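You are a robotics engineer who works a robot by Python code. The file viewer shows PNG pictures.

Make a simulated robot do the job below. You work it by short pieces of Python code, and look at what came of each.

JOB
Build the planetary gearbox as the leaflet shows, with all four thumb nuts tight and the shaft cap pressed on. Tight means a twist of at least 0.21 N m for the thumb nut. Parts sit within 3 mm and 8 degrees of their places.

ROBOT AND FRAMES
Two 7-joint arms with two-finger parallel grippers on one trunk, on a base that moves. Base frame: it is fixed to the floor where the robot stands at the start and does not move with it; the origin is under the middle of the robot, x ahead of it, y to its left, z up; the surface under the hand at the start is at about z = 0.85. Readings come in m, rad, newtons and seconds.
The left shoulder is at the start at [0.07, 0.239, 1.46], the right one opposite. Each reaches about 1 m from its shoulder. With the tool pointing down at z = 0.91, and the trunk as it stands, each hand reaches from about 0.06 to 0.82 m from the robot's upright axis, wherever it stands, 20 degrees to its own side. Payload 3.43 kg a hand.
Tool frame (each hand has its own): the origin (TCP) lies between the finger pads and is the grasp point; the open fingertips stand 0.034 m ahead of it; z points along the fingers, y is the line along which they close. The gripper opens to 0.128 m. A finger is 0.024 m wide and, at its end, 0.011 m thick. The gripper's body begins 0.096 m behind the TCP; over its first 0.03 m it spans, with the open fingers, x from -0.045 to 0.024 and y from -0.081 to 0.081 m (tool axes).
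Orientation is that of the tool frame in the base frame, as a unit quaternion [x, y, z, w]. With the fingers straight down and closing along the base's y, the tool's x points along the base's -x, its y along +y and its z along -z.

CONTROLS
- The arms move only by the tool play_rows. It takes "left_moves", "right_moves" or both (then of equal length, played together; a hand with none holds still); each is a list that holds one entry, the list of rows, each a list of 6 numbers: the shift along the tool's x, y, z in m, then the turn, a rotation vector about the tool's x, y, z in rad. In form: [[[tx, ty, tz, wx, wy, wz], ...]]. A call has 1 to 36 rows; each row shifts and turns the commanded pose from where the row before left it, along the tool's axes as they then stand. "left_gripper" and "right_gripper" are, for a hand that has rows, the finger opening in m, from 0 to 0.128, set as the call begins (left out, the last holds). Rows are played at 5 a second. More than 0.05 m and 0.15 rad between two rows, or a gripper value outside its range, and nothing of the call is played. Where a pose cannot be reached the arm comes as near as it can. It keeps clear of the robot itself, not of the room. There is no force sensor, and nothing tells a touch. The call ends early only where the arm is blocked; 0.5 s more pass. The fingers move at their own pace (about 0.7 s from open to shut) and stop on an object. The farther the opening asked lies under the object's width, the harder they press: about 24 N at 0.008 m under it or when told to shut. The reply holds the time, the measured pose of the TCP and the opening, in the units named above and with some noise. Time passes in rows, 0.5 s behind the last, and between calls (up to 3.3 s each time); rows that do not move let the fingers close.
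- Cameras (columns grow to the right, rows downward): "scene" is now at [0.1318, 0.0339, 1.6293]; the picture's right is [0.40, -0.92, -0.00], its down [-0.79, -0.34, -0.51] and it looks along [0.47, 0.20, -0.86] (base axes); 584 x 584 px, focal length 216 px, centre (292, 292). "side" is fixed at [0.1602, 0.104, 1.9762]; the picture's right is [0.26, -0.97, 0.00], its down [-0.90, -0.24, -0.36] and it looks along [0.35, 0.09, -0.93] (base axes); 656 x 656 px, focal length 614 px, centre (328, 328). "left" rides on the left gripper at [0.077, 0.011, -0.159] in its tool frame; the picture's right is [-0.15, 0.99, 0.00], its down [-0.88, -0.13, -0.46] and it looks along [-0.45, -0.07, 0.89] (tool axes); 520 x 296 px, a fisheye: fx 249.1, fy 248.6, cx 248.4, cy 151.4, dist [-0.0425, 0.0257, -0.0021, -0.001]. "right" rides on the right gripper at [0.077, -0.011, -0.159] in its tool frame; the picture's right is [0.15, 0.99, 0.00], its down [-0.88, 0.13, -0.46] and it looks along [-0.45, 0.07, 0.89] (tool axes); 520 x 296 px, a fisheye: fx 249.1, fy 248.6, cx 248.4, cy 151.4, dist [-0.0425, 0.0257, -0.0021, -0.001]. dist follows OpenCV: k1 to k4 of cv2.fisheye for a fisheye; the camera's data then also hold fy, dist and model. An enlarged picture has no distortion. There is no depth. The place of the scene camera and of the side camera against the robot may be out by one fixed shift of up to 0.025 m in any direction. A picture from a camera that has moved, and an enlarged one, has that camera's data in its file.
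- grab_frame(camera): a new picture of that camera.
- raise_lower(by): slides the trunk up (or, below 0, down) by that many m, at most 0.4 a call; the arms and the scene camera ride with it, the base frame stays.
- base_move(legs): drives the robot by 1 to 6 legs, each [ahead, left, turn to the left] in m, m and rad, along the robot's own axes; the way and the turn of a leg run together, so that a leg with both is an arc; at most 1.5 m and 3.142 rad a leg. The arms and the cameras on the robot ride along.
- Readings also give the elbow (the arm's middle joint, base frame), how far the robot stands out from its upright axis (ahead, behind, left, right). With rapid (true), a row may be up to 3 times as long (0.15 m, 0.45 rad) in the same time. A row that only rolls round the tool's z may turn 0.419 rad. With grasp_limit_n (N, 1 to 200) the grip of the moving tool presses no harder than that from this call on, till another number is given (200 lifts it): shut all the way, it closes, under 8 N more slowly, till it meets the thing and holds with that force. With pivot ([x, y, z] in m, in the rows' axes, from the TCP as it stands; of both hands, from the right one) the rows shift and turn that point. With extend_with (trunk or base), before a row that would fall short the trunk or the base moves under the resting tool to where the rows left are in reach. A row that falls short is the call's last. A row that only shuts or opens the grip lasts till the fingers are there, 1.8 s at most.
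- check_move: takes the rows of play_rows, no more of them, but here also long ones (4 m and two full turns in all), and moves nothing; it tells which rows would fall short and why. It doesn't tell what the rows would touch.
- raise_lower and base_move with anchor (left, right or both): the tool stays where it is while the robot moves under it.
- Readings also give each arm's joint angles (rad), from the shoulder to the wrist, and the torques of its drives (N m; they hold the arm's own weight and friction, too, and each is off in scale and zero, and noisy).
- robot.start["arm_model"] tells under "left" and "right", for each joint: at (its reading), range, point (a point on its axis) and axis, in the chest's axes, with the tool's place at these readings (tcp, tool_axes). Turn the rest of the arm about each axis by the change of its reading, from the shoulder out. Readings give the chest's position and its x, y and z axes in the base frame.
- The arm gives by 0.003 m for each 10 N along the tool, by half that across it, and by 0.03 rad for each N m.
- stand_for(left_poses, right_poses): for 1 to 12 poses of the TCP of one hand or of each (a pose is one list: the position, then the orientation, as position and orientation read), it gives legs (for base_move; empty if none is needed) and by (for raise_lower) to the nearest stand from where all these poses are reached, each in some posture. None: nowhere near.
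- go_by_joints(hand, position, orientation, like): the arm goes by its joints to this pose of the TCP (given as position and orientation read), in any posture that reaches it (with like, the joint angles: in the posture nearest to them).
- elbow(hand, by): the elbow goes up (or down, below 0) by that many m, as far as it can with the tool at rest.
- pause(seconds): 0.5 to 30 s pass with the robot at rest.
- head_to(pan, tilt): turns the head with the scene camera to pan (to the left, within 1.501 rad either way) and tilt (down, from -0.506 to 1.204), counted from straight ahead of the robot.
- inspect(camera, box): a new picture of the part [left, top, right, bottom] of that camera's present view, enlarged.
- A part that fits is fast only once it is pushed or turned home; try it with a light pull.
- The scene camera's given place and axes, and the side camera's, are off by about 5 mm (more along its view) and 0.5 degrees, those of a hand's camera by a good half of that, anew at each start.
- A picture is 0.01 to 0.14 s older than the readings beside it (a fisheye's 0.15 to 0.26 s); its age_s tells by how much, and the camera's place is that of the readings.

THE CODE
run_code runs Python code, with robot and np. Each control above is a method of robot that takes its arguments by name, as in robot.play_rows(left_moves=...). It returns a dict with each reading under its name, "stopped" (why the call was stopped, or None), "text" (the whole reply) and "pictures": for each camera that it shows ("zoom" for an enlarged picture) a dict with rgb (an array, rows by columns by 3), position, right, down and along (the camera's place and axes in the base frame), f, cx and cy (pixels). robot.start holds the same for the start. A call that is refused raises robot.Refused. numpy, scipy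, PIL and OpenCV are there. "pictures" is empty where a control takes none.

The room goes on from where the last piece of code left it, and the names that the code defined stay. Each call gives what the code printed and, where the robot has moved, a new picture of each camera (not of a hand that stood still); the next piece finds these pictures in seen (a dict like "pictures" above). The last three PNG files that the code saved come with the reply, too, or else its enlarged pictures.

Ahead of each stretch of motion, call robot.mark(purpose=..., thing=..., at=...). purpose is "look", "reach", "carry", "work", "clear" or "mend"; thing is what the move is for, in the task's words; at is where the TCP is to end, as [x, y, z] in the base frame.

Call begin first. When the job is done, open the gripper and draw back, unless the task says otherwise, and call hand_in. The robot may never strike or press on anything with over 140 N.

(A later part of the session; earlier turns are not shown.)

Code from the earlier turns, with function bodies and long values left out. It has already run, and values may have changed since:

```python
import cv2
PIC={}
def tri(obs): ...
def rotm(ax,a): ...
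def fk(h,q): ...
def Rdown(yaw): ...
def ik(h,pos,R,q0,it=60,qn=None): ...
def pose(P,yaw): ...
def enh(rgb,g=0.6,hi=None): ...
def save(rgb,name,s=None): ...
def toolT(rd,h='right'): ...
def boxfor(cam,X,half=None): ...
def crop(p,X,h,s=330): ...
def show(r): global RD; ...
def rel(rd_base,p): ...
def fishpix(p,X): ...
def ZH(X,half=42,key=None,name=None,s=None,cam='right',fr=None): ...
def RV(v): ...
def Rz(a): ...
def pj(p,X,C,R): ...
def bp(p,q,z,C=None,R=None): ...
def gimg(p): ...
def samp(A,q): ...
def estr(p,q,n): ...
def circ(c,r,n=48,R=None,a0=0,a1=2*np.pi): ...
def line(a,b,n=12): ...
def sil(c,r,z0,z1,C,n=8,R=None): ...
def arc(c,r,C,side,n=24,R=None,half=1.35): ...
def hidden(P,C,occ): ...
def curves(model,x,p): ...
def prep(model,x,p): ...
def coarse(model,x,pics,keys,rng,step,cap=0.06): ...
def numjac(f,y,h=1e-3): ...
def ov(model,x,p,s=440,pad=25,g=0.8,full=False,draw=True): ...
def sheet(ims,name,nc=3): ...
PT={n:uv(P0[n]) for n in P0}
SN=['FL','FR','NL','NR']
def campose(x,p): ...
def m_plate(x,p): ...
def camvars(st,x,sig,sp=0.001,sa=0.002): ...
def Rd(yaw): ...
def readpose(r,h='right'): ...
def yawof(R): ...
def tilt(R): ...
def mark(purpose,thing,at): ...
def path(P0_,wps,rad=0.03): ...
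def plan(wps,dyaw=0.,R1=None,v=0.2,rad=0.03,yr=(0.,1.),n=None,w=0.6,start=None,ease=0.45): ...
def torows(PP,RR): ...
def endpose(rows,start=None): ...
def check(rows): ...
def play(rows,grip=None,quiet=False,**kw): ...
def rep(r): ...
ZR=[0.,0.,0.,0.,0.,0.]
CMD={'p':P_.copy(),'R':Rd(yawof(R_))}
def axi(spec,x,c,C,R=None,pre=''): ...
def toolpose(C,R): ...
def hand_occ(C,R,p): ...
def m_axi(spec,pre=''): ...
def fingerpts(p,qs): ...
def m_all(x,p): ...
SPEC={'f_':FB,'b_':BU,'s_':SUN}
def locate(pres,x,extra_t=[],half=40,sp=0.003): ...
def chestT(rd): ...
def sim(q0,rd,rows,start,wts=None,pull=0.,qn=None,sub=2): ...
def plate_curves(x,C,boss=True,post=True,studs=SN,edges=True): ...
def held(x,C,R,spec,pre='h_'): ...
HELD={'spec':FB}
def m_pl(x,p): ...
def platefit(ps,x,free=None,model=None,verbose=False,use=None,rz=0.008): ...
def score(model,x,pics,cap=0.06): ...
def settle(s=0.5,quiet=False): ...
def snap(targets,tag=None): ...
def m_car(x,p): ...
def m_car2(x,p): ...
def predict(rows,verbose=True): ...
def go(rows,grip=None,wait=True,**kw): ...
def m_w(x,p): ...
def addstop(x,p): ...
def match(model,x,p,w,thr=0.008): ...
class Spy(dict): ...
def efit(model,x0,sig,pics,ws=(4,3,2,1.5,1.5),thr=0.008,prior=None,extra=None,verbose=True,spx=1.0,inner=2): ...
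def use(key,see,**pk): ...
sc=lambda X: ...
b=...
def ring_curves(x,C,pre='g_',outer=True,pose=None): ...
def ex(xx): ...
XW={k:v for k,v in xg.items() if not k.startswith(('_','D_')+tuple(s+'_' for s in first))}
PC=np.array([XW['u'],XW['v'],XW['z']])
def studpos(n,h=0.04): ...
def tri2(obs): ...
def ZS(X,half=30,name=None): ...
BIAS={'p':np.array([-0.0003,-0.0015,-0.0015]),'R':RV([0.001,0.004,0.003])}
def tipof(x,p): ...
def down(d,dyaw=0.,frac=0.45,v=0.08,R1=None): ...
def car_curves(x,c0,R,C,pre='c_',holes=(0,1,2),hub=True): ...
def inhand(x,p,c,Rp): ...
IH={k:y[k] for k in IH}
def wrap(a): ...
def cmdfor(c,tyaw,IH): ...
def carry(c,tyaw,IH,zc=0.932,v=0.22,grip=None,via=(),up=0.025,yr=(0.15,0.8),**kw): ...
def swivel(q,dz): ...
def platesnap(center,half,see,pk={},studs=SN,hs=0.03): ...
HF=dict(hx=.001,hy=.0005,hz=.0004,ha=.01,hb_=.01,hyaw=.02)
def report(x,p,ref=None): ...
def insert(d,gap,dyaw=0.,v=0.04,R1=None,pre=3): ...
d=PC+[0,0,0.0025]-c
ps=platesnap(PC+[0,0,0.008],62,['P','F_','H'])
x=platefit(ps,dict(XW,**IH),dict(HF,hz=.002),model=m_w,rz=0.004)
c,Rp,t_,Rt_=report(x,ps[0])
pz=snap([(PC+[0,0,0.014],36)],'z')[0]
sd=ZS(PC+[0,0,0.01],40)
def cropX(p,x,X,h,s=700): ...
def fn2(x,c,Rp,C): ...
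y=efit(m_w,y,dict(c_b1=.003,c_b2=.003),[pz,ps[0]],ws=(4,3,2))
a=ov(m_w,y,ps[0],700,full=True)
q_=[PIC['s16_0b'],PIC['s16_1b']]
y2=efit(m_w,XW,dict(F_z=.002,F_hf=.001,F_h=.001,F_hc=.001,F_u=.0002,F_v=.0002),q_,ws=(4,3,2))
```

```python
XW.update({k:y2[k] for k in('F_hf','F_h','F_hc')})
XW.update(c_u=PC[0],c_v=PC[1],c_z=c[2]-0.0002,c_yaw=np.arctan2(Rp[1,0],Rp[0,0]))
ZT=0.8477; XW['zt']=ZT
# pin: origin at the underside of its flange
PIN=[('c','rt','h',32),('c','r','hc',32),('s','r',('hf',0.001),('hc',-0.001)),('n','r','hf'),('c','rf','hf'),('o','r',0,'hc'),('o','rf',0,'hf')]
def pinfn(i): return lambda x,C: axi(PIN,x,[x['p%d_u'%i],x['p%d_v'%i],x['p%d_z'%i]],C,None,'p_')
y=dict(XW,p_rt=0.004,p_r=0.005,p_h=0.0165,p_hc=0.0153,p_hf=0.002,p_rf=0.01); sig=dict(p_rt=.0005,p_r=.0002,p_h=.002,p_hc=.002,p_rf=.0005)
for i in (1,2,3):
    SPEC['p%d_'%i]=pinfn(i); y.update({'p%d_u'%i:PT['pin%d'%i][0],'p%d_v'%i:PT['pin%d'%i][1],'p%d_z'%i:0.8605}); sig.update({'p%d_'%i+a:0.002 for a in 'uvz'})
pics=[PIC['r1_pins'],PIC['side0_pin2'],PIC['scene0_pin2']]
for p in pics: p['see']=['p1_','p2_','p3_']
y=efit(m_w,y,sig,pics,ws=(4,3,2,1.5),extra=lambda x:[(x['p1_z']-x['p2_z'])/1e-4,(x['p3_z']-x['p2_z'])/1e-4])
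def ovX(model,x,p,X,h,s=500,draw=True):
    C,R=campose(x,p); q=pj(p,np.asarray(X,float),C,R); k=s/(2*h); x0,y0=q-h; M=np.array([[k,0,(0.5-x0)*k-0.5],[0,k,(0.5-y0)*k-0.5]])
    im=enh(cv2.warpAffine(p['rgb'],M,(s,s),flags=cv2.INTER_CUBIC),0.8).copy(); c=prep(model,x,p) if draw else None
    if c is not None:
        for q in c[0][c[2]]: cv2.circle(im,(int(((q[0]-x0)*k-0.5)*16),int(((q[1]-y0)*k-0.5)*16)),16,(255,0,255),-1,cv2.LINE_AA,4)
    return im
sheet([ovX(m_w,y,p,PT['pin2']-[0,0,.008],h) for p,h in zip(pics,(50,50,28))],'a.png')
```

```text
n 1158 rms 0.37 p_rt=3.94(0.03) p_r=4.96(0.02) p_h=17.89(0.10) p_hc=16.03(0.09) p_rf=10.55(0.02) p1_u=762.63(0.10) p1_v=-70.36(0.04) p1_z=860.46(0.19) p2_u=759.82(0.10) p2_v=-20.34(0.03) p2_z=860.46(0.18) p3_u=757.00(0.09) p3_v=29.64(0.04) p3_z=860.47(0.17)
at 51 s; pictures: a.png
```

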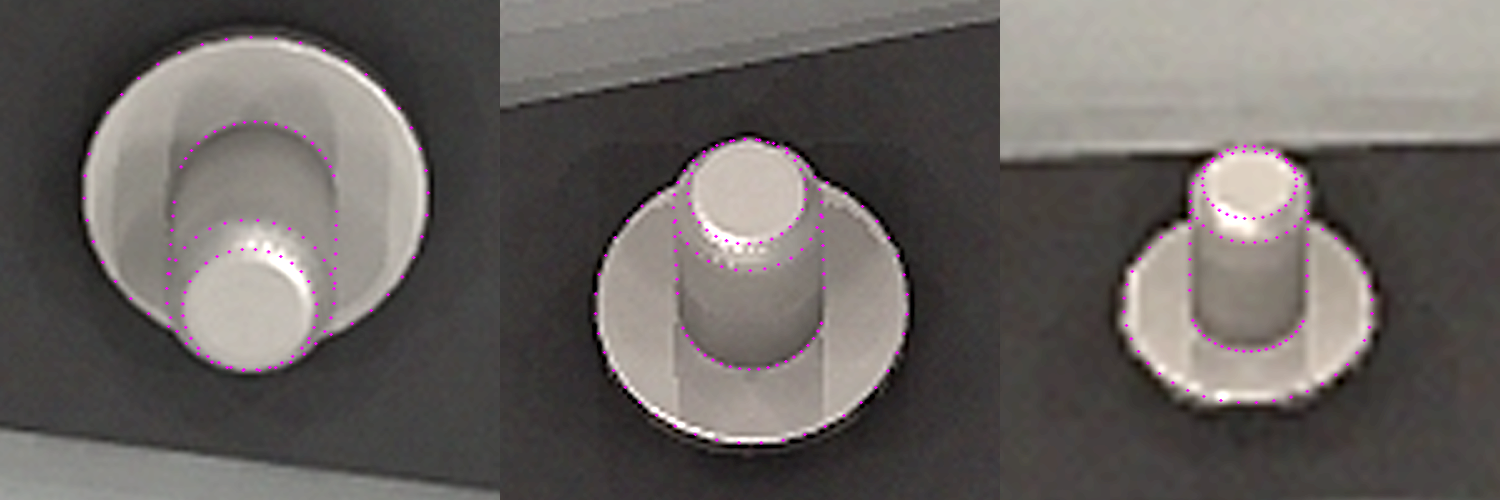

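```python
XW.update({k:y[k] for k in y if k[:2]=='p_' or k[:3] in('p1_','p2_','p3_')})
def reach(tip,tyaw,grip,ztop=0.968,v=0.24,via=(),yr=(0.15,0.8),r0=0.025):
    e=np.asarray(tip,float)+[0,0,0.034]-BIAS['p']; c0=CMD['p']; zt=max(ztop,e[2]+0.01,c0[2]+0.01)
    wp=[[c0[0],c0[1],zt]]+[[a[0],a[1],zt] for a in via]+[[e[0],e[1],zt],e]
    return go(plan(wp,dyaw=tyaw-yawof(CMD['R']),v=v,rad=[min(r0,(zt-c0[2])*0.6)]+[0.06]*len(via)+[min(0.07,(zt-e[2])*0.9)],yr=yr,w=0.72),grip)
def release(thing,w):
    mark('clear',thing,CMD['p']+[0,0,0.06]); return play([ZR],grip=w,quiet=True)
def pinpos(i,h=0.): return np.array([XW['p%d_u'%i],XW['p%d_v'%i],XW['p%d_z'%i]+h])
release('carrier',0.076)
mark('reach','planet pin 1',pinpos(1,0.0385))
BIAS['p']=np.array([0.001,-0.002,-0.001])
e=pinpos(1,0.033)+[0,0,0.034]-BIAS['p']; c0=CMD['p']; zt=0.972
rows=plan([[c0[0],c0[1],zt],[e[0],e[1],zt],e],dyaw=np.radians(75)-yawof(CMD['R']),v=0.24,rad=[0.02,0.04],yr=(0.12,0.75),w=0.72)
# keep the fingers at their width until they are above the carrier, then narrow them
predict(rows); _=check(rows)
r=play(rows[:4],quiet=True) if False else None
print([ (endpose(rows[:i])[0].round(3), round(np.degrees(yawof(endpose(rows[:i])[1])))) for i in range(1,7)])
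```

```text
rows 24 elbow min v -0.394 min z 1.166 end [ 0.469 -0.245  1.166] q [ 0.47  0.76 -0.53  1.54  0.87 -1.64 -0.7 ]
every row is in reach
[(array([ 0.45 , -0.333,  0.909]), -30), (array([ 0.45 , -0.333,  0.922]), -30), (array([ 0.45 , -0.333,  0.942]), -30), (array([ 0.453, -0.331,  0.965]), -29), (array([ 0.469, -0.317,  0.972]), -21), (array([ 0.487, -0.302,  0.972]), -14)]
at 51 s; pictures: scene, right, side
```

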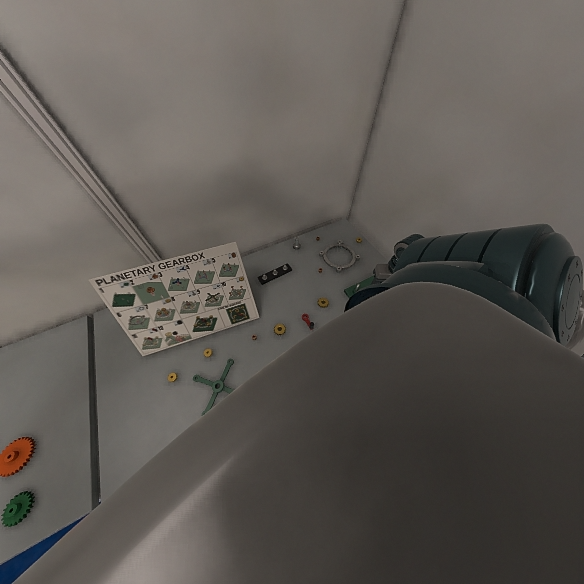

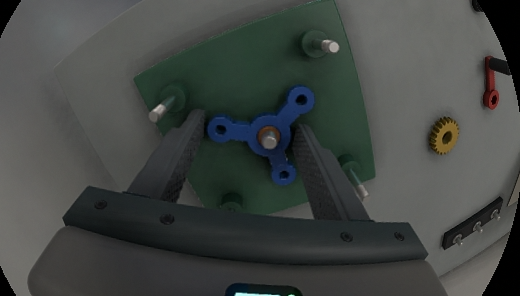

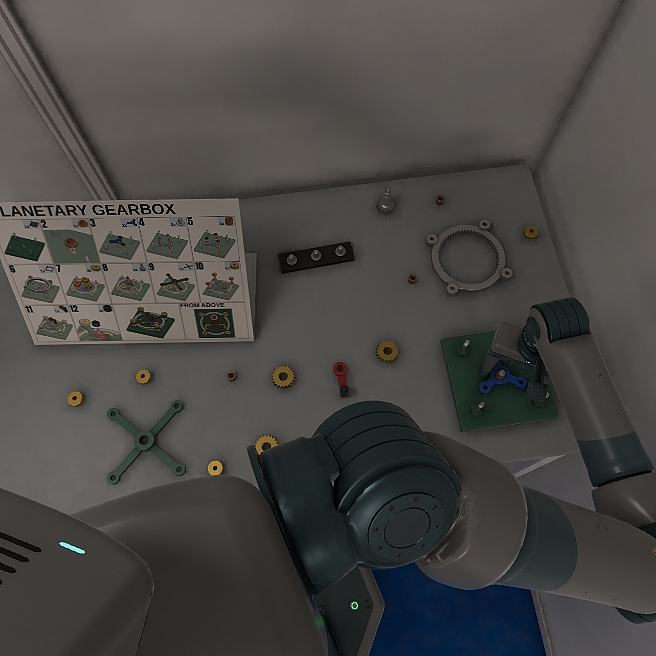

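```python
r=go(rows)
def pinsnap(present,i):
    ps=snap([(pinpos(j,0.008),40) for j in [i]+[j for j in present if j!=i]])
    for p,j in zip(ps,[i]+[j for j in present if j!=i]): p['see']=['p%d_'%j]
    return ps
ps=pinsnap([1,2,3],1)
def pickfit(ps,XW,sp=(0.003,0.003,0.0007),sa=0.002,free=None,rng=0.006):
    st=ps[0]['stop']; x=dict(XW); sig={}; camvars(st,x,sig,0.003,sa); x0=dict(x)
    for a,s in zip('xyz',sp): sig[st+'_'+a]=s
    x=coarse(m_w,x,ps,[st+'_x',st+'_y'],[rng,rng],[.0003,.0003]); sig.update(free or {})
    x=efit(m_w,x,sig,ps,ws=(3,2,1.5),prior=x0,verbose=False)
    print('fit n',x['_n'],'rms %.2f'%x['_rms'],'score %.2f'%score(m_w,x,ps),'cam',[round(x[st+'_'+a]*1e3,1) for a in 'xyzabc'],' '.join('%s=%.2f'%(k,x[k]*1e3) for k in (free or {})))
    return x
x=pickfit(ps,XW); tip,Rt_=tipof(x,ps[0]); print('tip - pin',(tip-pinpos(1))*1e3,tilt(Rt_))
sheet([ov(m_w,x,p,450,pad=30) for p in ps],'a.png')
```

```text
rows 24 elbow min v -0.394 min z 1.166 end [ 0.469 -0.245  1.166] q [ 0.47  0.76 -0.53  1.54  0.87 -1.64 -0.7 ]
t 57.2 cmd [ 0.7616 -0.0684  0.9285] read-cmd mm [-0.8 -0.6 -0.7] yaw 75.0 rot mrad [ 0.  9. -5.] open 0.0761
   elbow [ 0.471 -0.244  1.167] chest z 1.441 q [0.468, 0.77, -0.536, 1.548, 0.876, -1.63, -0.686] tau [16.98, 15.16, 8.63, 6.07, 0.01, -0.09, -0.07]
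fit n 354 rms 0.48 score 0.96 cam [-0.1, 2.2, -0.6, -5.1, 1.3, -8.0] 
tip - pin [ 0.0193  1.1729 31.9856] [-0.0032  0.0076]
at 57 s; pictures: scene, right, side, a.png
```

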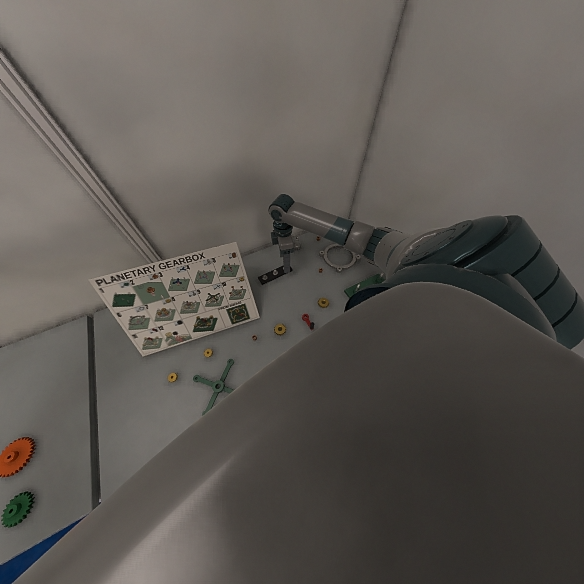

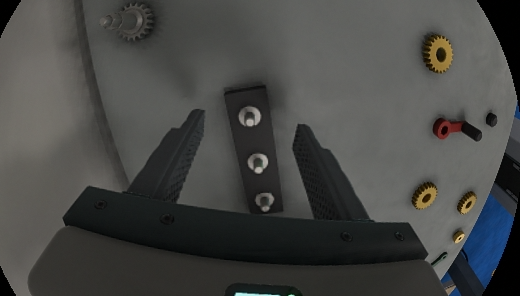

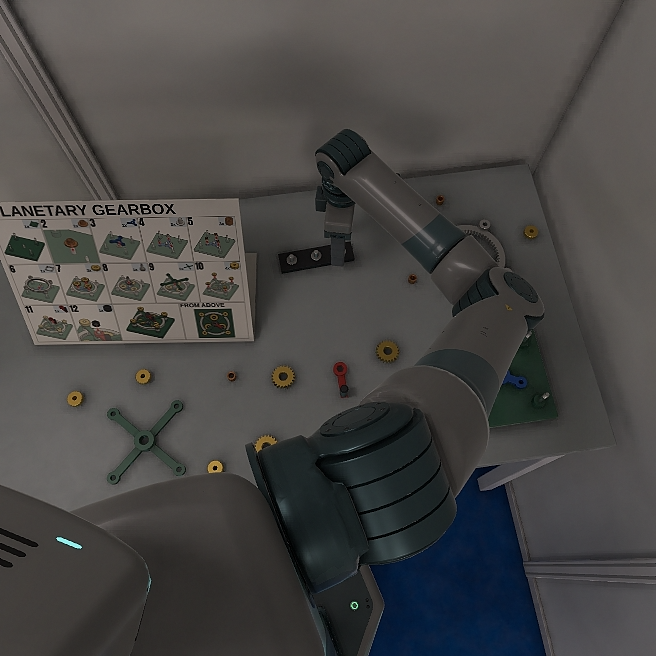

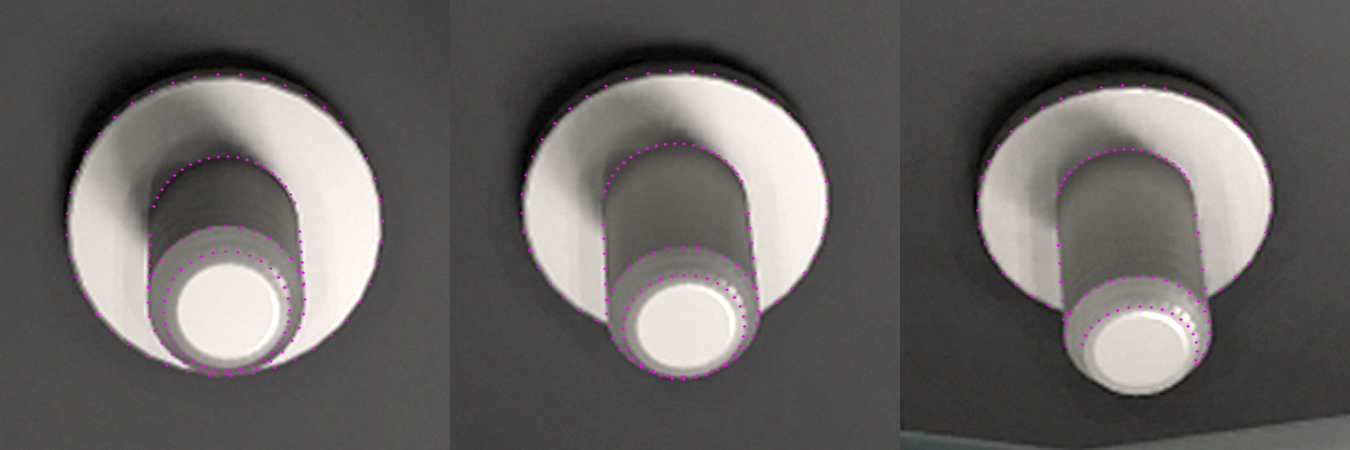

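```python
XW['p_rt']=0.0034
x=pickfit(ps,XW,free=dict(p_rt=.0003,p_h=.001,p_hc=.001,p_r=.0001,p_rf=.0002)); XW.update({k:x[k] for k in('p_rt','p_h','p_hc','p_r','p_rf')})
tip,Rt_=tipof(x,ps[0]); d=pinpos(1,0.0045)-tip; print(d)
CMD['R']=RV([0,0.005,0])@CMD['R']; BIAS['R']=RV([0,0.002,-0.002]); BIAS['p']=tip+[0,0,0.034]-CMD['p']
r=go(down(d,R1=Rd(yawof(CMD['R']))),grip=0.024)
def look_at_grip(i_see,X,half=40):
    ps=snap([(X,half)]); ps[0]['see']=[i_see]; x=pickfit(ps,XW,rng=0.003); tip,Rt=tipof(x,ps[0]); return ps,x,tip,Rt
ps,x,tip,Rt_=look_at_grip('p1_',pinpos(1,0.008)); print('tip - pin',(tip-pinpos(1))*1e3)
a=ov(m_w,x,ps[0],520,full=True)
assert np.linalg.norm((tip-pinpos(1))[:2])<0.002 and score(m_w,x,ps)>0.8
r=play([ZR],grip=0.0,grasp_limit_n=7)
IH=inhand(x,ps[0],pinpos(1),Rz(yawof(Rt_))); print(IH)
HELD['fn']=lambda x,c,Rp,C: axi(PIN,x,c,C,Rp,'p_')
def heldfit(IH,half=40,free=None,dz=0.008):
    Rt=BIAS['R']@CMD['R']; ps=snap([(CMD['p']+BIAS['p']+Rt@[IH['hx'],IH['hy'],IH['hz']-dz],half)],'h'); ps[0]['see']=['H']
    y=dict(XW,**IH); y0=dict(y); y=coarse(m_w,y,ps,['hx','hy'],[.003,.003],[.0002,.0002])
    y=efit(m_w,y,free or dict(hx=.002,hy=.002,hz=.0004,ha=.005,hb_=.01),ps,ws=(3,2,1.5),prior=y0); print('score %.2f'%score(m_w,y,ps))
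    return {k:y[k] for k in IH},ov(m_w,y,ps[0],520,pad=50)
IH,b=heldfit(IH); sheet([a,b],'a.png')
```

```text
fit n 371 rms 0.38 score 0.98 cam [0.1, 1.6, -1.4, -2.0, 2.7, -8.2] p_rt=3.21 p_h=17.51 p_hc=15.83 p_r=4.98 p_rf=10.45
[-0.0001 -0.0012 -0.027 ]
rows 3 elbow min v -0.244 min z 1.160 end [ 0.465 -0.24   1.16 ] q [ 0.45  0.75 -0.55  1.5   0.85 -1.57 -0.71]
t 59.2 cmd [ 0.7616 -0.0696  0.9015] read-cmd mm [ 0.7 -2.3 -1.6] yaw 75.0 rot mrad [-4.  3. -5.] open 0.0478
   elbow [ 0.467 -0.241  1.163] chest z 1.441 q [0.449, 0.752, -0.552, 1.494, 0.848, -1.567, -0.71] tau [16.66, 15.01, 8.62, 6.15, -0.09, -0.01, -0.06]
fit n 134 rms 0.42 score 0.97 cam [1.3, -2.0, -0.8, 0.9, 0.1, -0.1] 
tip - pin [ 1.1902 -1.8669  3.7549]
Traceback (most recent call last):
  File "code58", line 11, in <module>
    assert np.linalg.norm((tip-pinpos(1))[:2])<0.002 and score(m_w,x,ps)>0.8
           ^^^^^^^^^^^^^^^^^^^^^^^^^^^^^^^^^^^^^^^^^^^^^^^^^^^^^^^^^^^^^^^^^
AssertionError
at 60 s; pictures: scene, right, side, 265_zoom.png
```

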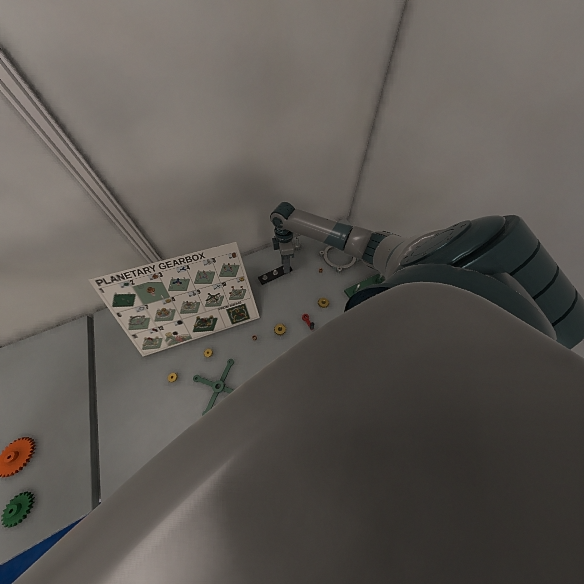

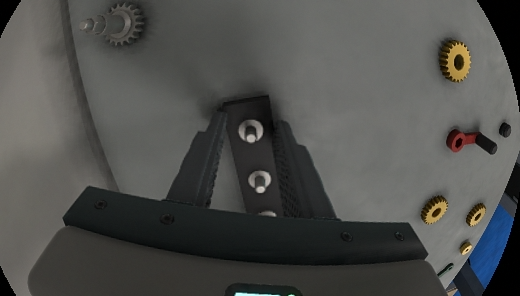

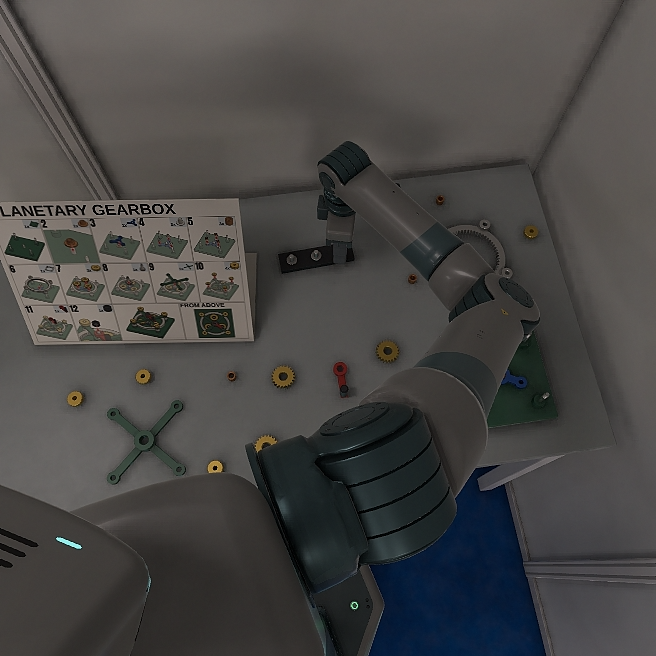

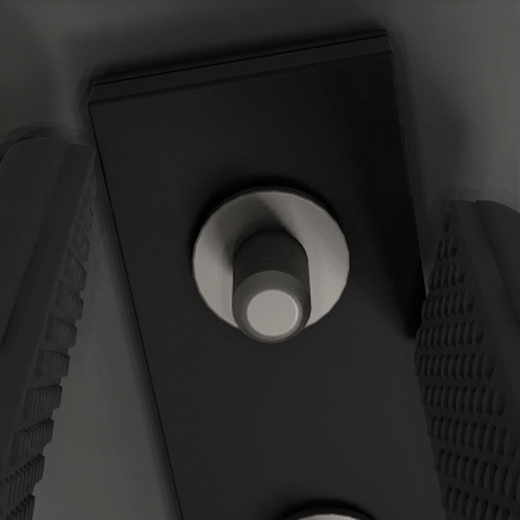

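```python
d=pinpos(1,0.004)-tip
rows=plan([CMD['p']+d],n=2,ease=0)+[ZR]*8
r=play(rows,grip=0.0,grasp_limit_n=7)
IH=dict(hx=0.,hy=0.,hz=0.038,ha=0.,hb_=0.,hyaw=0.)
HELD['fn']=lambda x,c,Rp,C: axi(PIN,x,c,C,Rp,'p_')
def heldfit(IH,half=40,free=None,dz=0.008):
    Rt=BIAS['R']@CMD['R']; ps=snap([(CMD['p']+BIAS['p']+Rt@[IH['hx'],IH['hy'],IH['hz']-dz],half)],'h'); ps[0]['see']=['H']
    y=dict(XW,**IH); y0=dict(y); y=coarse(m_w,y,ps,['hx','hy'],[.003,.003],[.0002,.0002])
    y=efit(m_w,y,free or dict(hx=.002,hy=.002,hz=.0006,ha=.005,hb_=.01),ps,ws=(3,2,1.5),prior=y0); print('score %.2f'%score(m_w,y,ps))
    return {k:y[k] for k in IH},ov(m_w,y,ps[0],520,pad=50)
IH,b=heldfit(IH)
ps=snap([(pinpos(2,0.008),40),(pinpos(3,0.008),40)]); ps[0]['see']=['p2_']; ps[1]['see']=['p3_']
x=pickfit(ps,XW); tip,Rt_=tipof(x,ps[0]); print('tip - pin',(tip-pinpos(1))*1e3)
sheet([b,ov(m_w,x,ps[0],520,pad=50)],'a.png')
```

```text
t 62.6 cmd [ 0.7604 -0.0677  0.9017] read-cmd mm [ 1.2 -2.8 -2.2] yaw 75.0 rot mrad [-4.  3. -5.] open 0.0088
   elbow [ 0.466 -0.241  1.16 ] chest z 1.441 q [0.447, 0.752, -0.552, 1.499, 0.846, -1.569, -0.705] tau [17.1, 14.85, 8.49, 5.9, -0.05, -0.08, -0.02]
n 46 rms 0.42 hx=-0.32(0.19) hy=-0.09(0.09) hz=37.94(0.50) ha=-0.71(4.39) hb_=2.89(4.98)
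score 0.76
fit n 25 rms 0.29 score 1.00 cam [0.6, -2.6, -0.2, -0.6, 0.1, -0.0] 
tip - pin [-0.6585 -0.839   4.4517]
at 63 s; pictures: scene, right, side, a.png
```

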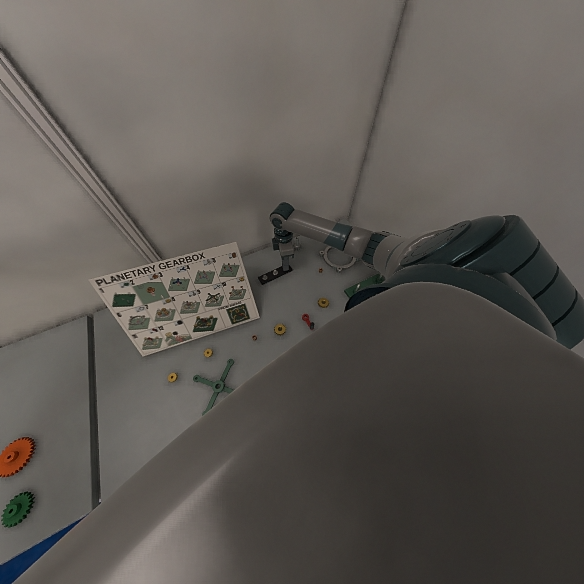

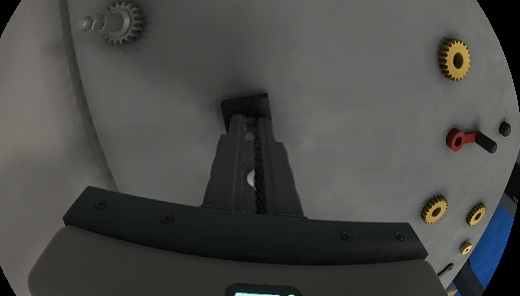

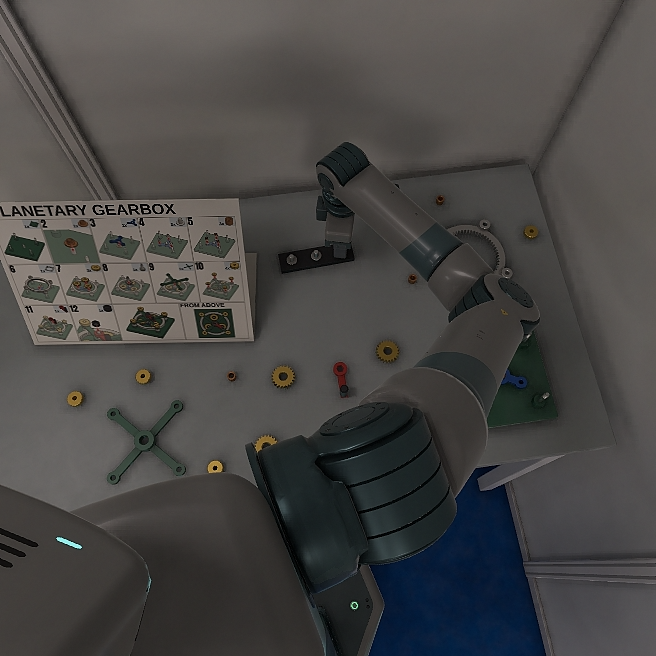

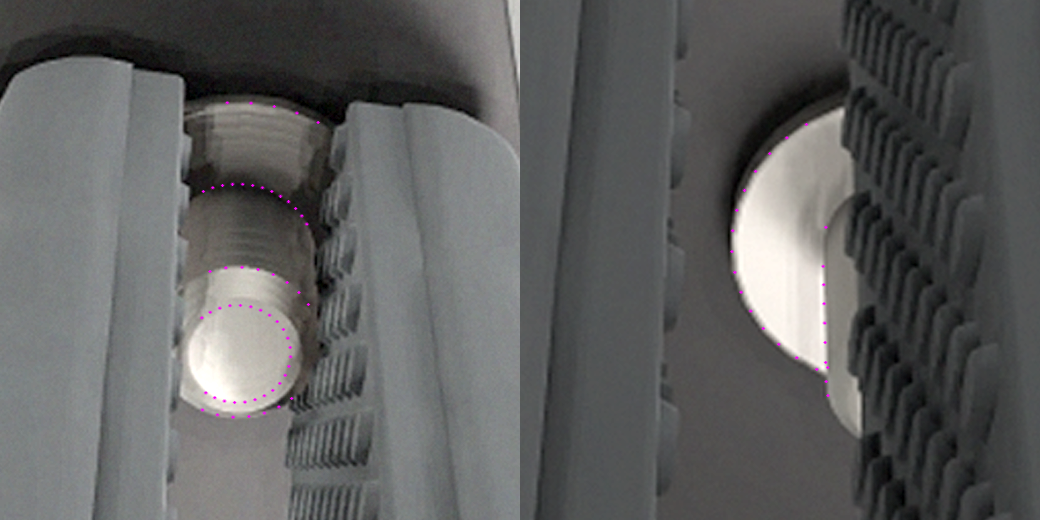

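```python
PIN[:]=[('c','rt','h',32),('c',0.00395,('h',-0.0003),32),('c','r','hc',32),('s','r',('hf',0.001),('hc',-0.001)),('n','r','hf'),('c','rf','hf'),('o','r',0,('hc',-0.0005)),('o','rf',0,'hf')]
def holepos(k,x=None,h=None):
    x=x or XW; a=x['c_yaw']+k*2*np.pi/3
    return np.array([x['c_u']+0.039*np.cos(a),x['c_v']+0.039*np.sin(a),x['c_z']+x['c_h']+(h or 0)])
def carry(c,tyaw,IH,zc=0.932,v=0.22,grip=None,via=(),up=0.03,yr=(0.15,0.8),straight=0.018,turns=0,**kw):
    e=cmdfor(c,tyaw,IH); c0=CMD['p']; zt=max(zc+IH['hz']+0.004,e[2]+up)
    wp=[[c0[0],c0[1],zt]]+[[a[0],a[1],zt] for a in via]+[[e[0],e[1],zt],e]
    rad=[min(0.06,zt-c0[2]-straight)]+[0.06]*len(via)+[min(0.03,(zt-e[2])*0.55)]
    return go(plan(wp,dyaw=tyaw-yawof(CMD['R'])+2*np.pi*turns,v=v,rad=rad,yr=yr,w=0.72),grip,**kw)
mark('carry','planet pin 1',holepos(0)+[0,0,0.038])
BIAS['p']=np.array([0.001,-0.003,-0.001])
r=carry(holepos(0,h=0.015),np.radians(75),IH,zc=0.938)
def asmsnap(center,see,studs=SN,pk={},half=40,car=True):
    ps=snap([(center,half)]+([(PC+[0,0,0.013],66)] if car else [])+[(studpos(n,0.03),42) for n in studs])
    for p in ps: p['see']=list(see); p['pk']=pk
    return ps
PK=dict(post=False)
ps=asmsnap(holepos(0,h=0.022),['P','c_','H'],pk=PK)
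HF=dict(hx=.001,hy=.0003,hz=.0004,ha=.004,hb_=.006); CF=dict(c_u=.0003,c_v=.0003,c_z=.0005,c_yaw=.03)
x=platefit(ps,dict(XW,**IH),dict(HF,**CF),model=m_w,rz=0.004,use=ps[2:]); c,Rp,t_,Rt_=report(x,ps[0],holepos(0,x))
sheet([ov(m_w,x,p,520,pad=10) for p in ps],'a.png')
```

```text
rows 12 elbow min v -0.431 min z 1.164 end [ 0.213 -0.426  1.328] q [-1.01  1.14  0.45  1.96  1.09 -1.12 -0.85]
t 66.2 cmd [ 0.4969 -0.3192  0.9326] read-cmd mm [ 1.9 -1.7 -2.9] yaw 75.0 rot mrad [-4.  3. -5.] open 0.0088
   elbow [ 0.382 -0.417  1.468] chest z 1.4411 q [-0.377, 1.721, -0.749, 1.957, 1.112, -0.492, -0.414] tau [6.09, 23.7, 5.09, 1.74, -0.12, -0.05, -0.05]
fit n 1159 rms 0.47 scores [0.912, 0.911, 0.891] cam [0.6, 1.7, -1.8, -4.3, -1.9, -0.1] hx=-0.42 hy=-0.07 hz=37.97 ha=-2.38 hb_=5.55 c_u=459.02 c_v=-322.16 c_z=870.02 c_yaw=6.81
s34 tool yaw 74.88 tilt [-4.3  0.1] | part - ref mm [ 0.93  0.94 12.63] part axis [3.9 9. ] part yaw 74.88 | tcp-cmd [ 1.9 -2.  -3.1]
at 66 s; pictures: scene, right, side, a.png
```

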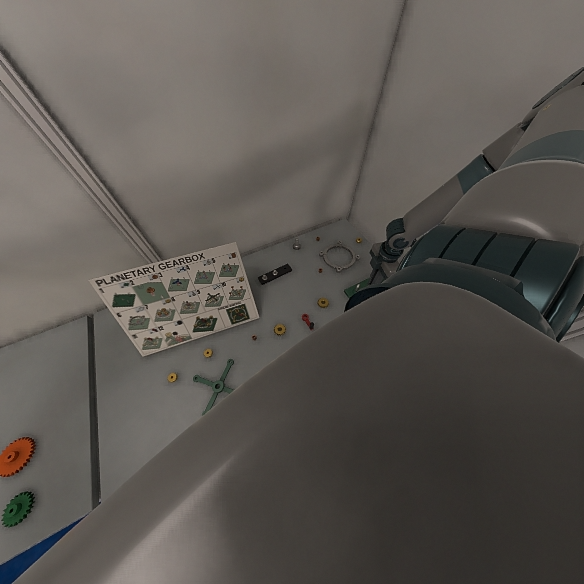

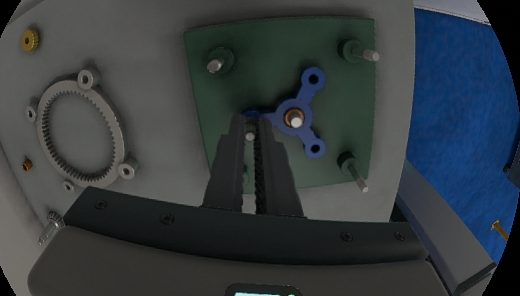

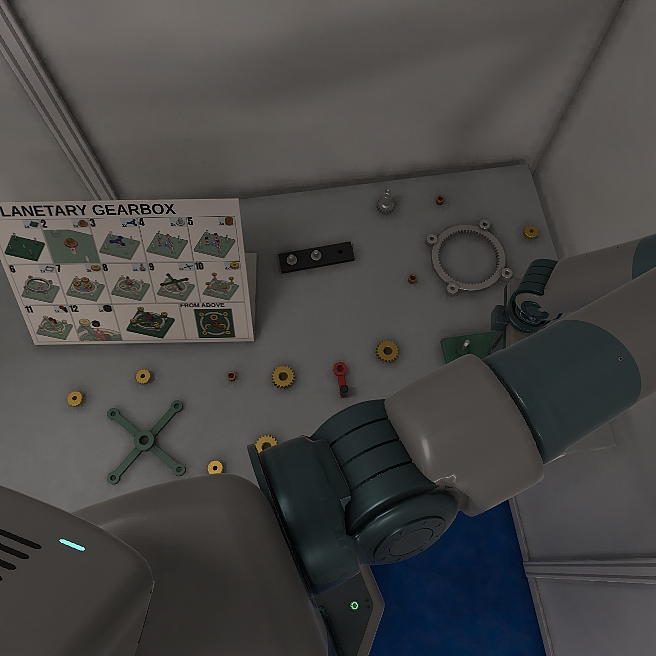

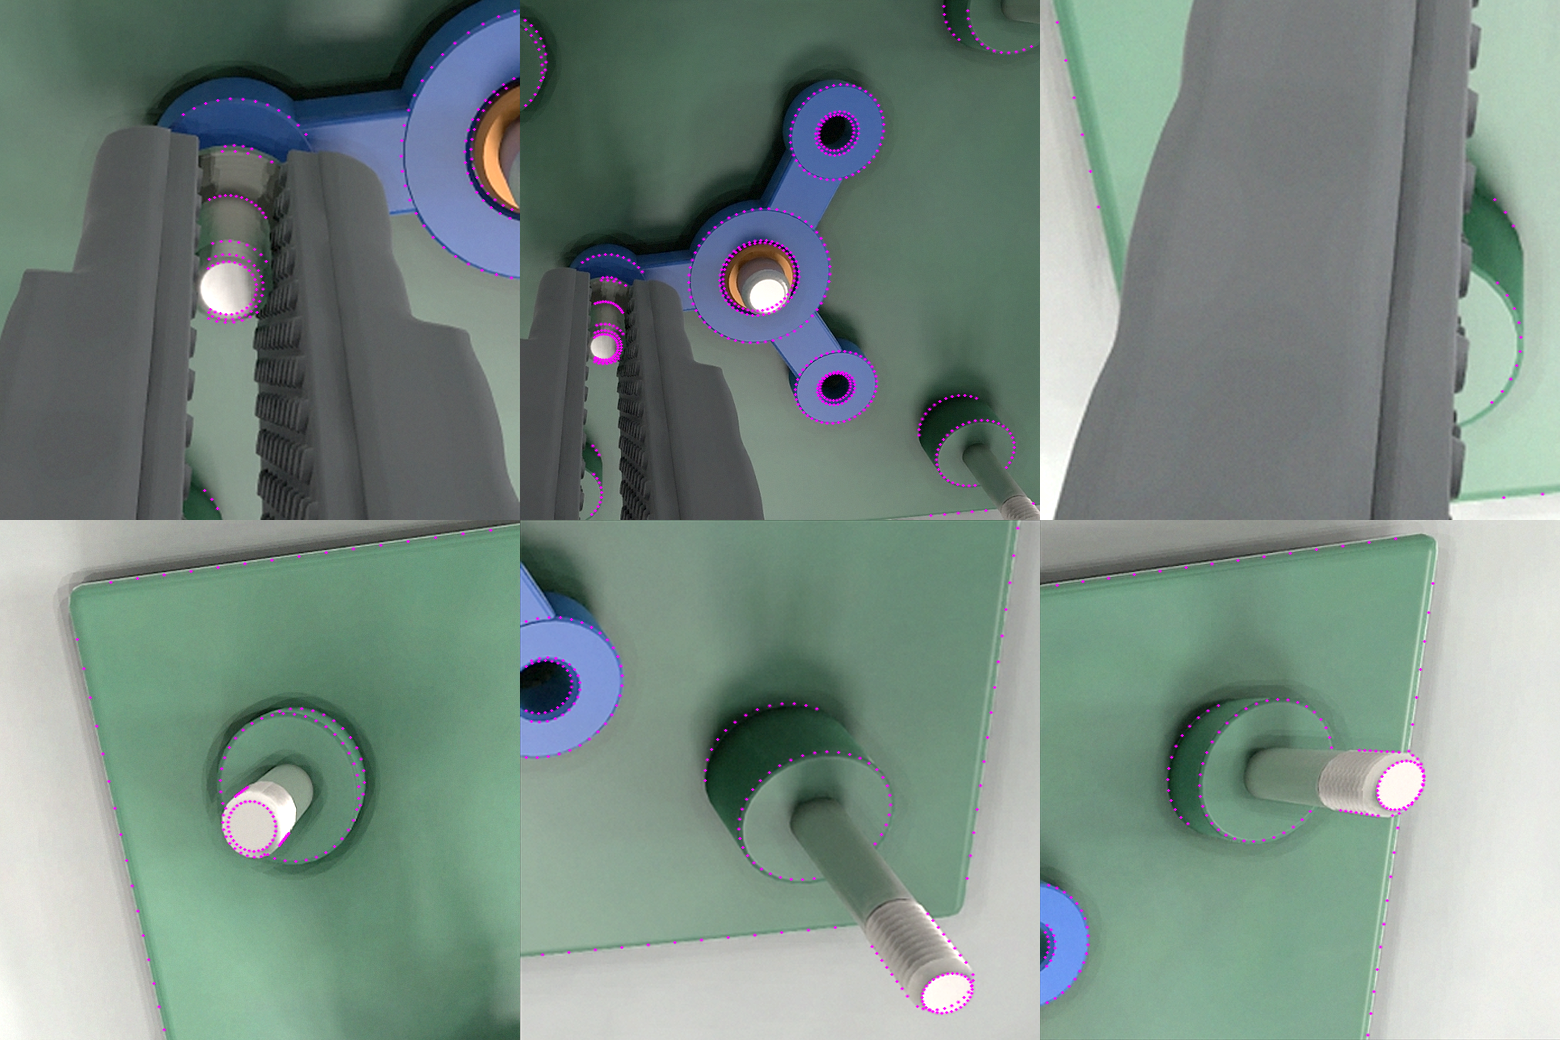

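```python
BIAS['p']=t_-CMD['p']; BIAS['R']=Rt_@CMD['R'].T
XW.update({k:x[k] for k in CF}); IH.update({k:x[k] for k in HF})
d=holepos(0)-c+[0,0,-0.0015]
r=go(insert(d,0.002,v=0.02,pre=2))
ps=asmsnap(holepos(0,h=0.01),['P','c_','H'],pk=PK,studs=SN[1:])
x=platefit(ps,dict(XW,**IH),dict(HF,**CF,),model=m_w,rz=0.004,use=ps[2:]); c,Rp,t_,Rt_=report(x,ps[0],holepos(0,x))
sheet([ov(m_w,x,p,600,full=True) for p in ps[:2]],'a.png')
```

```text
rows 6 elbow min v -0.421 min z 1.454 end [ 0.373 -0.421  1.454] q [-0.38  1.68 -0.74  1.93  1.1  -0.51 -0.43]
t 68.4 cmd [ 0.496  -0.3201  0.9185] read-cmd mm [ 0.9 -3.2 -2.5] yaw 75.0 rot mrad [-4.  3. -2.] open 0.0088
   elbow [ 0.374 -0.418  1.457] chest z 1.4411 q [-0.38, 1.681, -0.735, 1.923, 1.112, -0.51, -0.442] tau [5.7, 22.6, 5.26, 1.72, -0.04, 0.07, -0.09]
fit n 886 rms 0.51 scores [0.84, 0.84, 0.646] cam [0.9, -1.4, 0.5, -1.3, 2.1, 0.7] hx=-0.45 hy=0.01 hz=37.99 ha=-3.91 hb_=5.32 c_u=459.36 c_v=-322.16 c_z=870.34 c_yaw=-12.43
s36 tool yaw 74.92 tilt [-5.5  2.2] | part - ref mm [ 0.05 -0.83 -1.44] part axis [7.4 9.6] part yaw 74.93 | tcp-cmd [ 2.4 -3.6 -2.7]
at 68 s; pictures: scene, right, side, a.png
```

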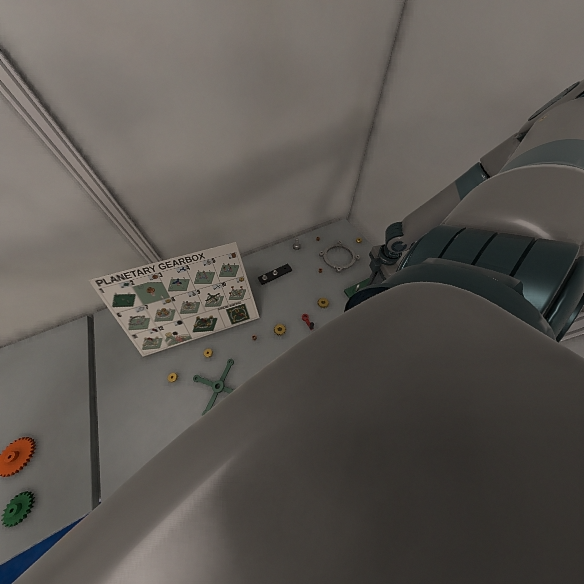

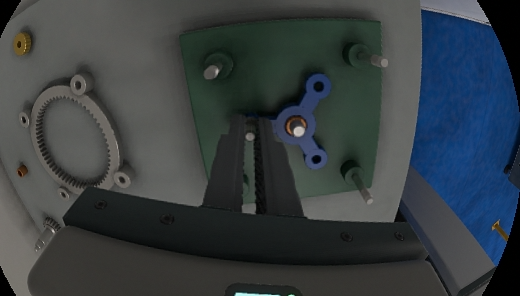

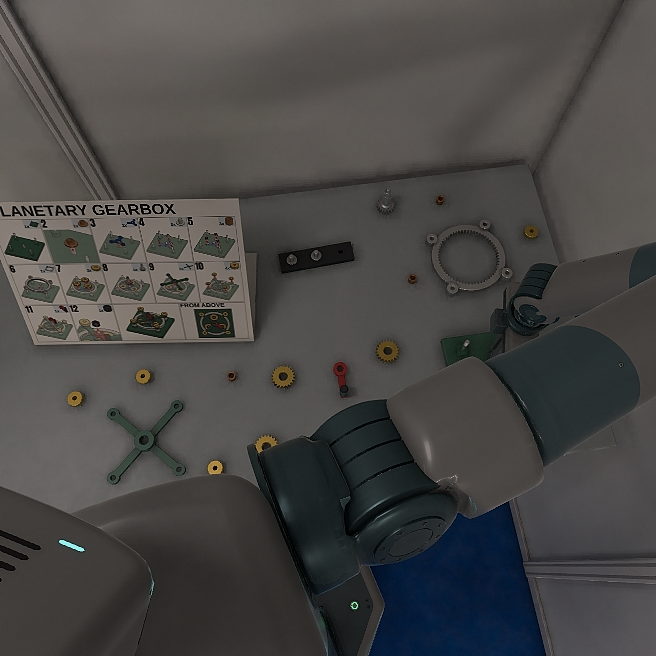

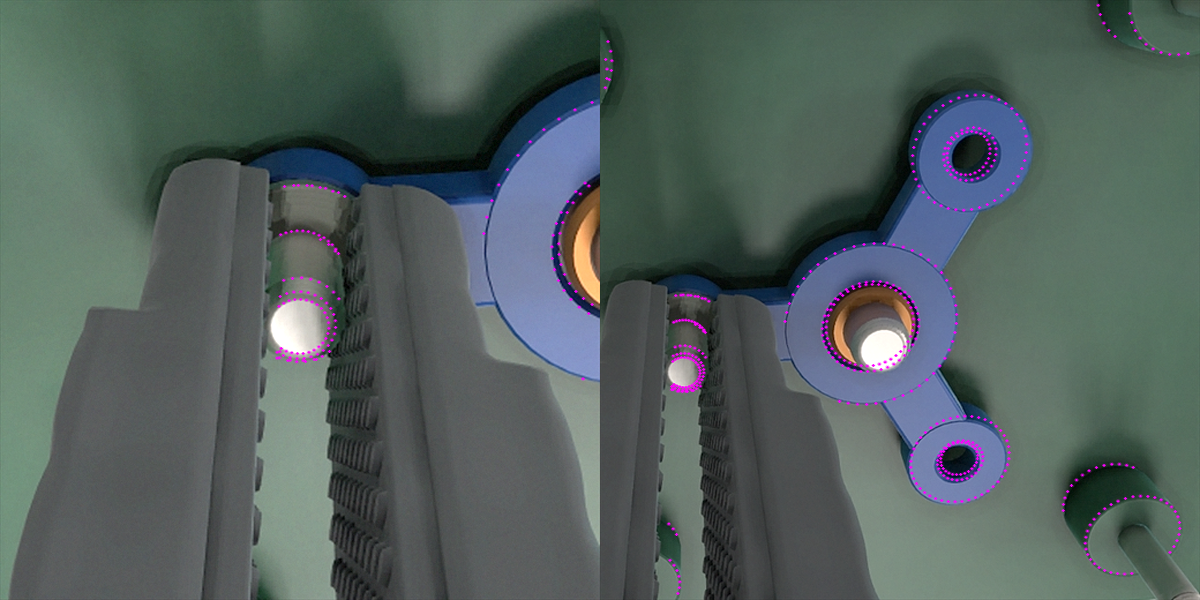

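```python
def asmfit(ps,x0,free,use,yawkeys=('c_yaw',),yr=0.12,rz=0.004):
    x=platefit(use,x0,None,model=m_w,rz=rz,use=use); st=ps[0]['stop']; sig={}; pr=dict(x); camvars(st,pr,sig,0.004,0.005)
    for k in yawkeys: x=coarse(m_w,x,[p for p in ps if p not in use] if False else ps[:len(ps)-len(use)],[k],[yr],[0.003]) if False else scan(x,ps[:len(ps)-len(use)],k,yr); pr[k]=x[k]
    sig.update(free); x=efit(m_w,x,sig,ps,ws=(3,2,1.5),prior=pr,verbose=False)
    print('  all: n',x['_n'],'rms %.2f'%x['_rms'],'score %.2f'%score(m_w,x,ps),' '.join('%s=%.2f'%(k,x[k]*1e3) for k in free)); return x
def scan(x,pics,k,rng,step=0.005):
    g=np.arange(-rng,rng+1e-9,step); s=[score(m_w,dict(x,**{k:x[k]+a}),pics) for a in g]; return dict(x,**{k:x[k]+g[int(np.argmax(s))]})
x=asmfit(ps,dict(XW,**IH),dict(HF,**CF),ps[2:]); c,Rp,t_,Rt_=report(x,ps[0],holepos(0,x))
sheet([ov(m_w,x,p,600,full=True) for p in ps[:2]],'a.png')
```

```text
fit n 391 rms 0.48 scores [0.84, 0.84, 0.646] cam [0.9, -1.5, 0.5, -0.8, 1.9, 0.6] 
  all: n 996 rms 0.50 score 0.93 hx=-0.45 hy=0.01 hz=37.99 ha=-3.91 hb_=5.32 c_u=459.28 c_v=-322.13 c_z=870.72 c_yaw=-39.01
s36 tool yaw 74.92 tilt [-5.2  1.9] | part - ref mm [ 0.16  0.17 -1.81] part axis [7.1 9.3] part yaw 74.92 | tcp-cmd [ 2.4 -3.6 -2.7]
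at 68 s; pictures: a.png
```

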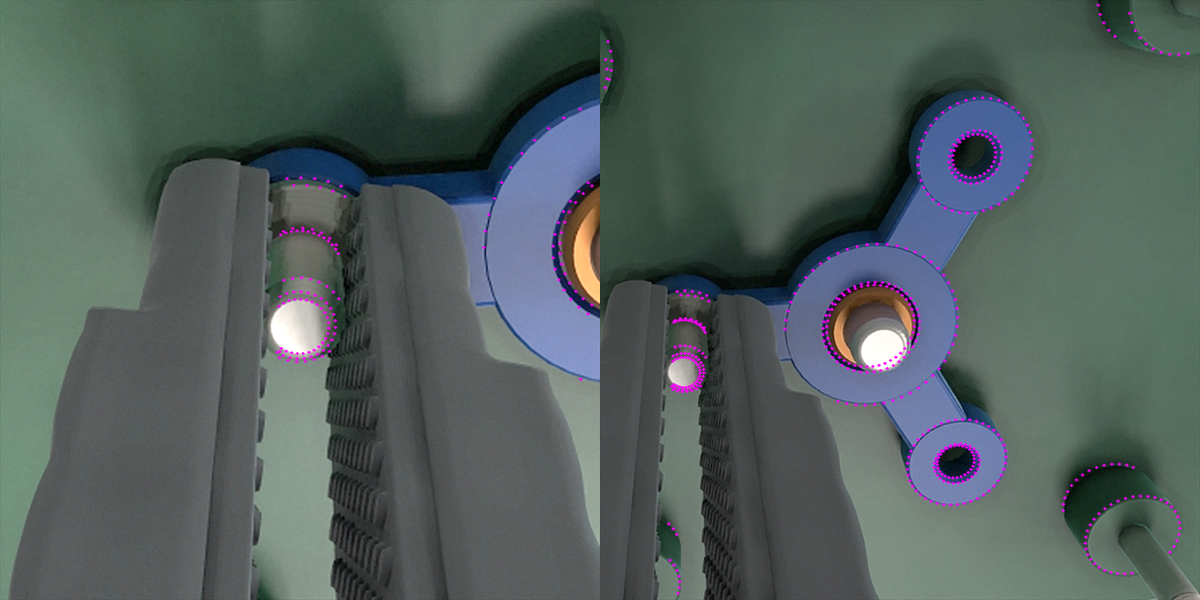

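```python
XW['c_yaw']=x['c_yaw']; BP=t_-CMD['p']
def release(thing,w):
    mark('clear',thing,CMD['p']+[0,0,0.06]); return play([ZR],grip=w,quiet=True,grasp_limit_n=200)
def pick_pin(i,others):
    mark('reach','planet pin %d'%i,pinpos(i,0.0385))
    BIAS['p']=np.array([0.001,-0.003,-0.002]); BIAS['R']=RV([-0.003,0.002,-0.003])
    r=reach(pinpos(i,0.026),np.radians(75),None,ztop=0.972,r0=0.02)
    ps=pinsnap([i]+others,i); x=pickfit(ps,XW); tip,Rt_=tipof(x,ps[0]); print('tip - pin',(tip-pinpos(i))*1e3,tilt(Rt_))
    BIAS['p']=tip+[0,0,0.034]-CMD['p']
    return ps,x,tip
release('planet pin 1',0.024)
ps,x,tip=pick_pin(2,[3])
sheet([ov(m_w,x,p,450,pad=30) for p in ps],'a.png')
```

```text
rows 13 elbow min v -0.422 min z 1.163 end [ 0.484 -0.224  1.163] q [ 0.52  0.72 -0.63  1.55  0.86 -1.61 -0.6 ]
t 72.8 cmd [ 0.7588 -0.0173  0.9225] read-cmd mm [ 0.2 -3.  -0.8] yaw 75.0 rot mrad [-2. -1. -2.] open 0.0238
   elbow [ 0.486 -0.226  1.166] chest z 1.4398 q [0.525, 0.733, -0.654, 1.562, 0.867, -1.609, -0.583] tau [18.07, 12.94, 8.65, 5.6, -0.04, -0.02, -0.13]
fit n 285 rms 0.46 score 0.92 cam [1.0, -0.5, -0.3, 0.9, 1.2, 1.3] 
tip - pin [ 0.6471 -0.4096 25.7414] [-0.0021  0.0032]
at 73 s; pictures: scene, right, side, a.png
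```

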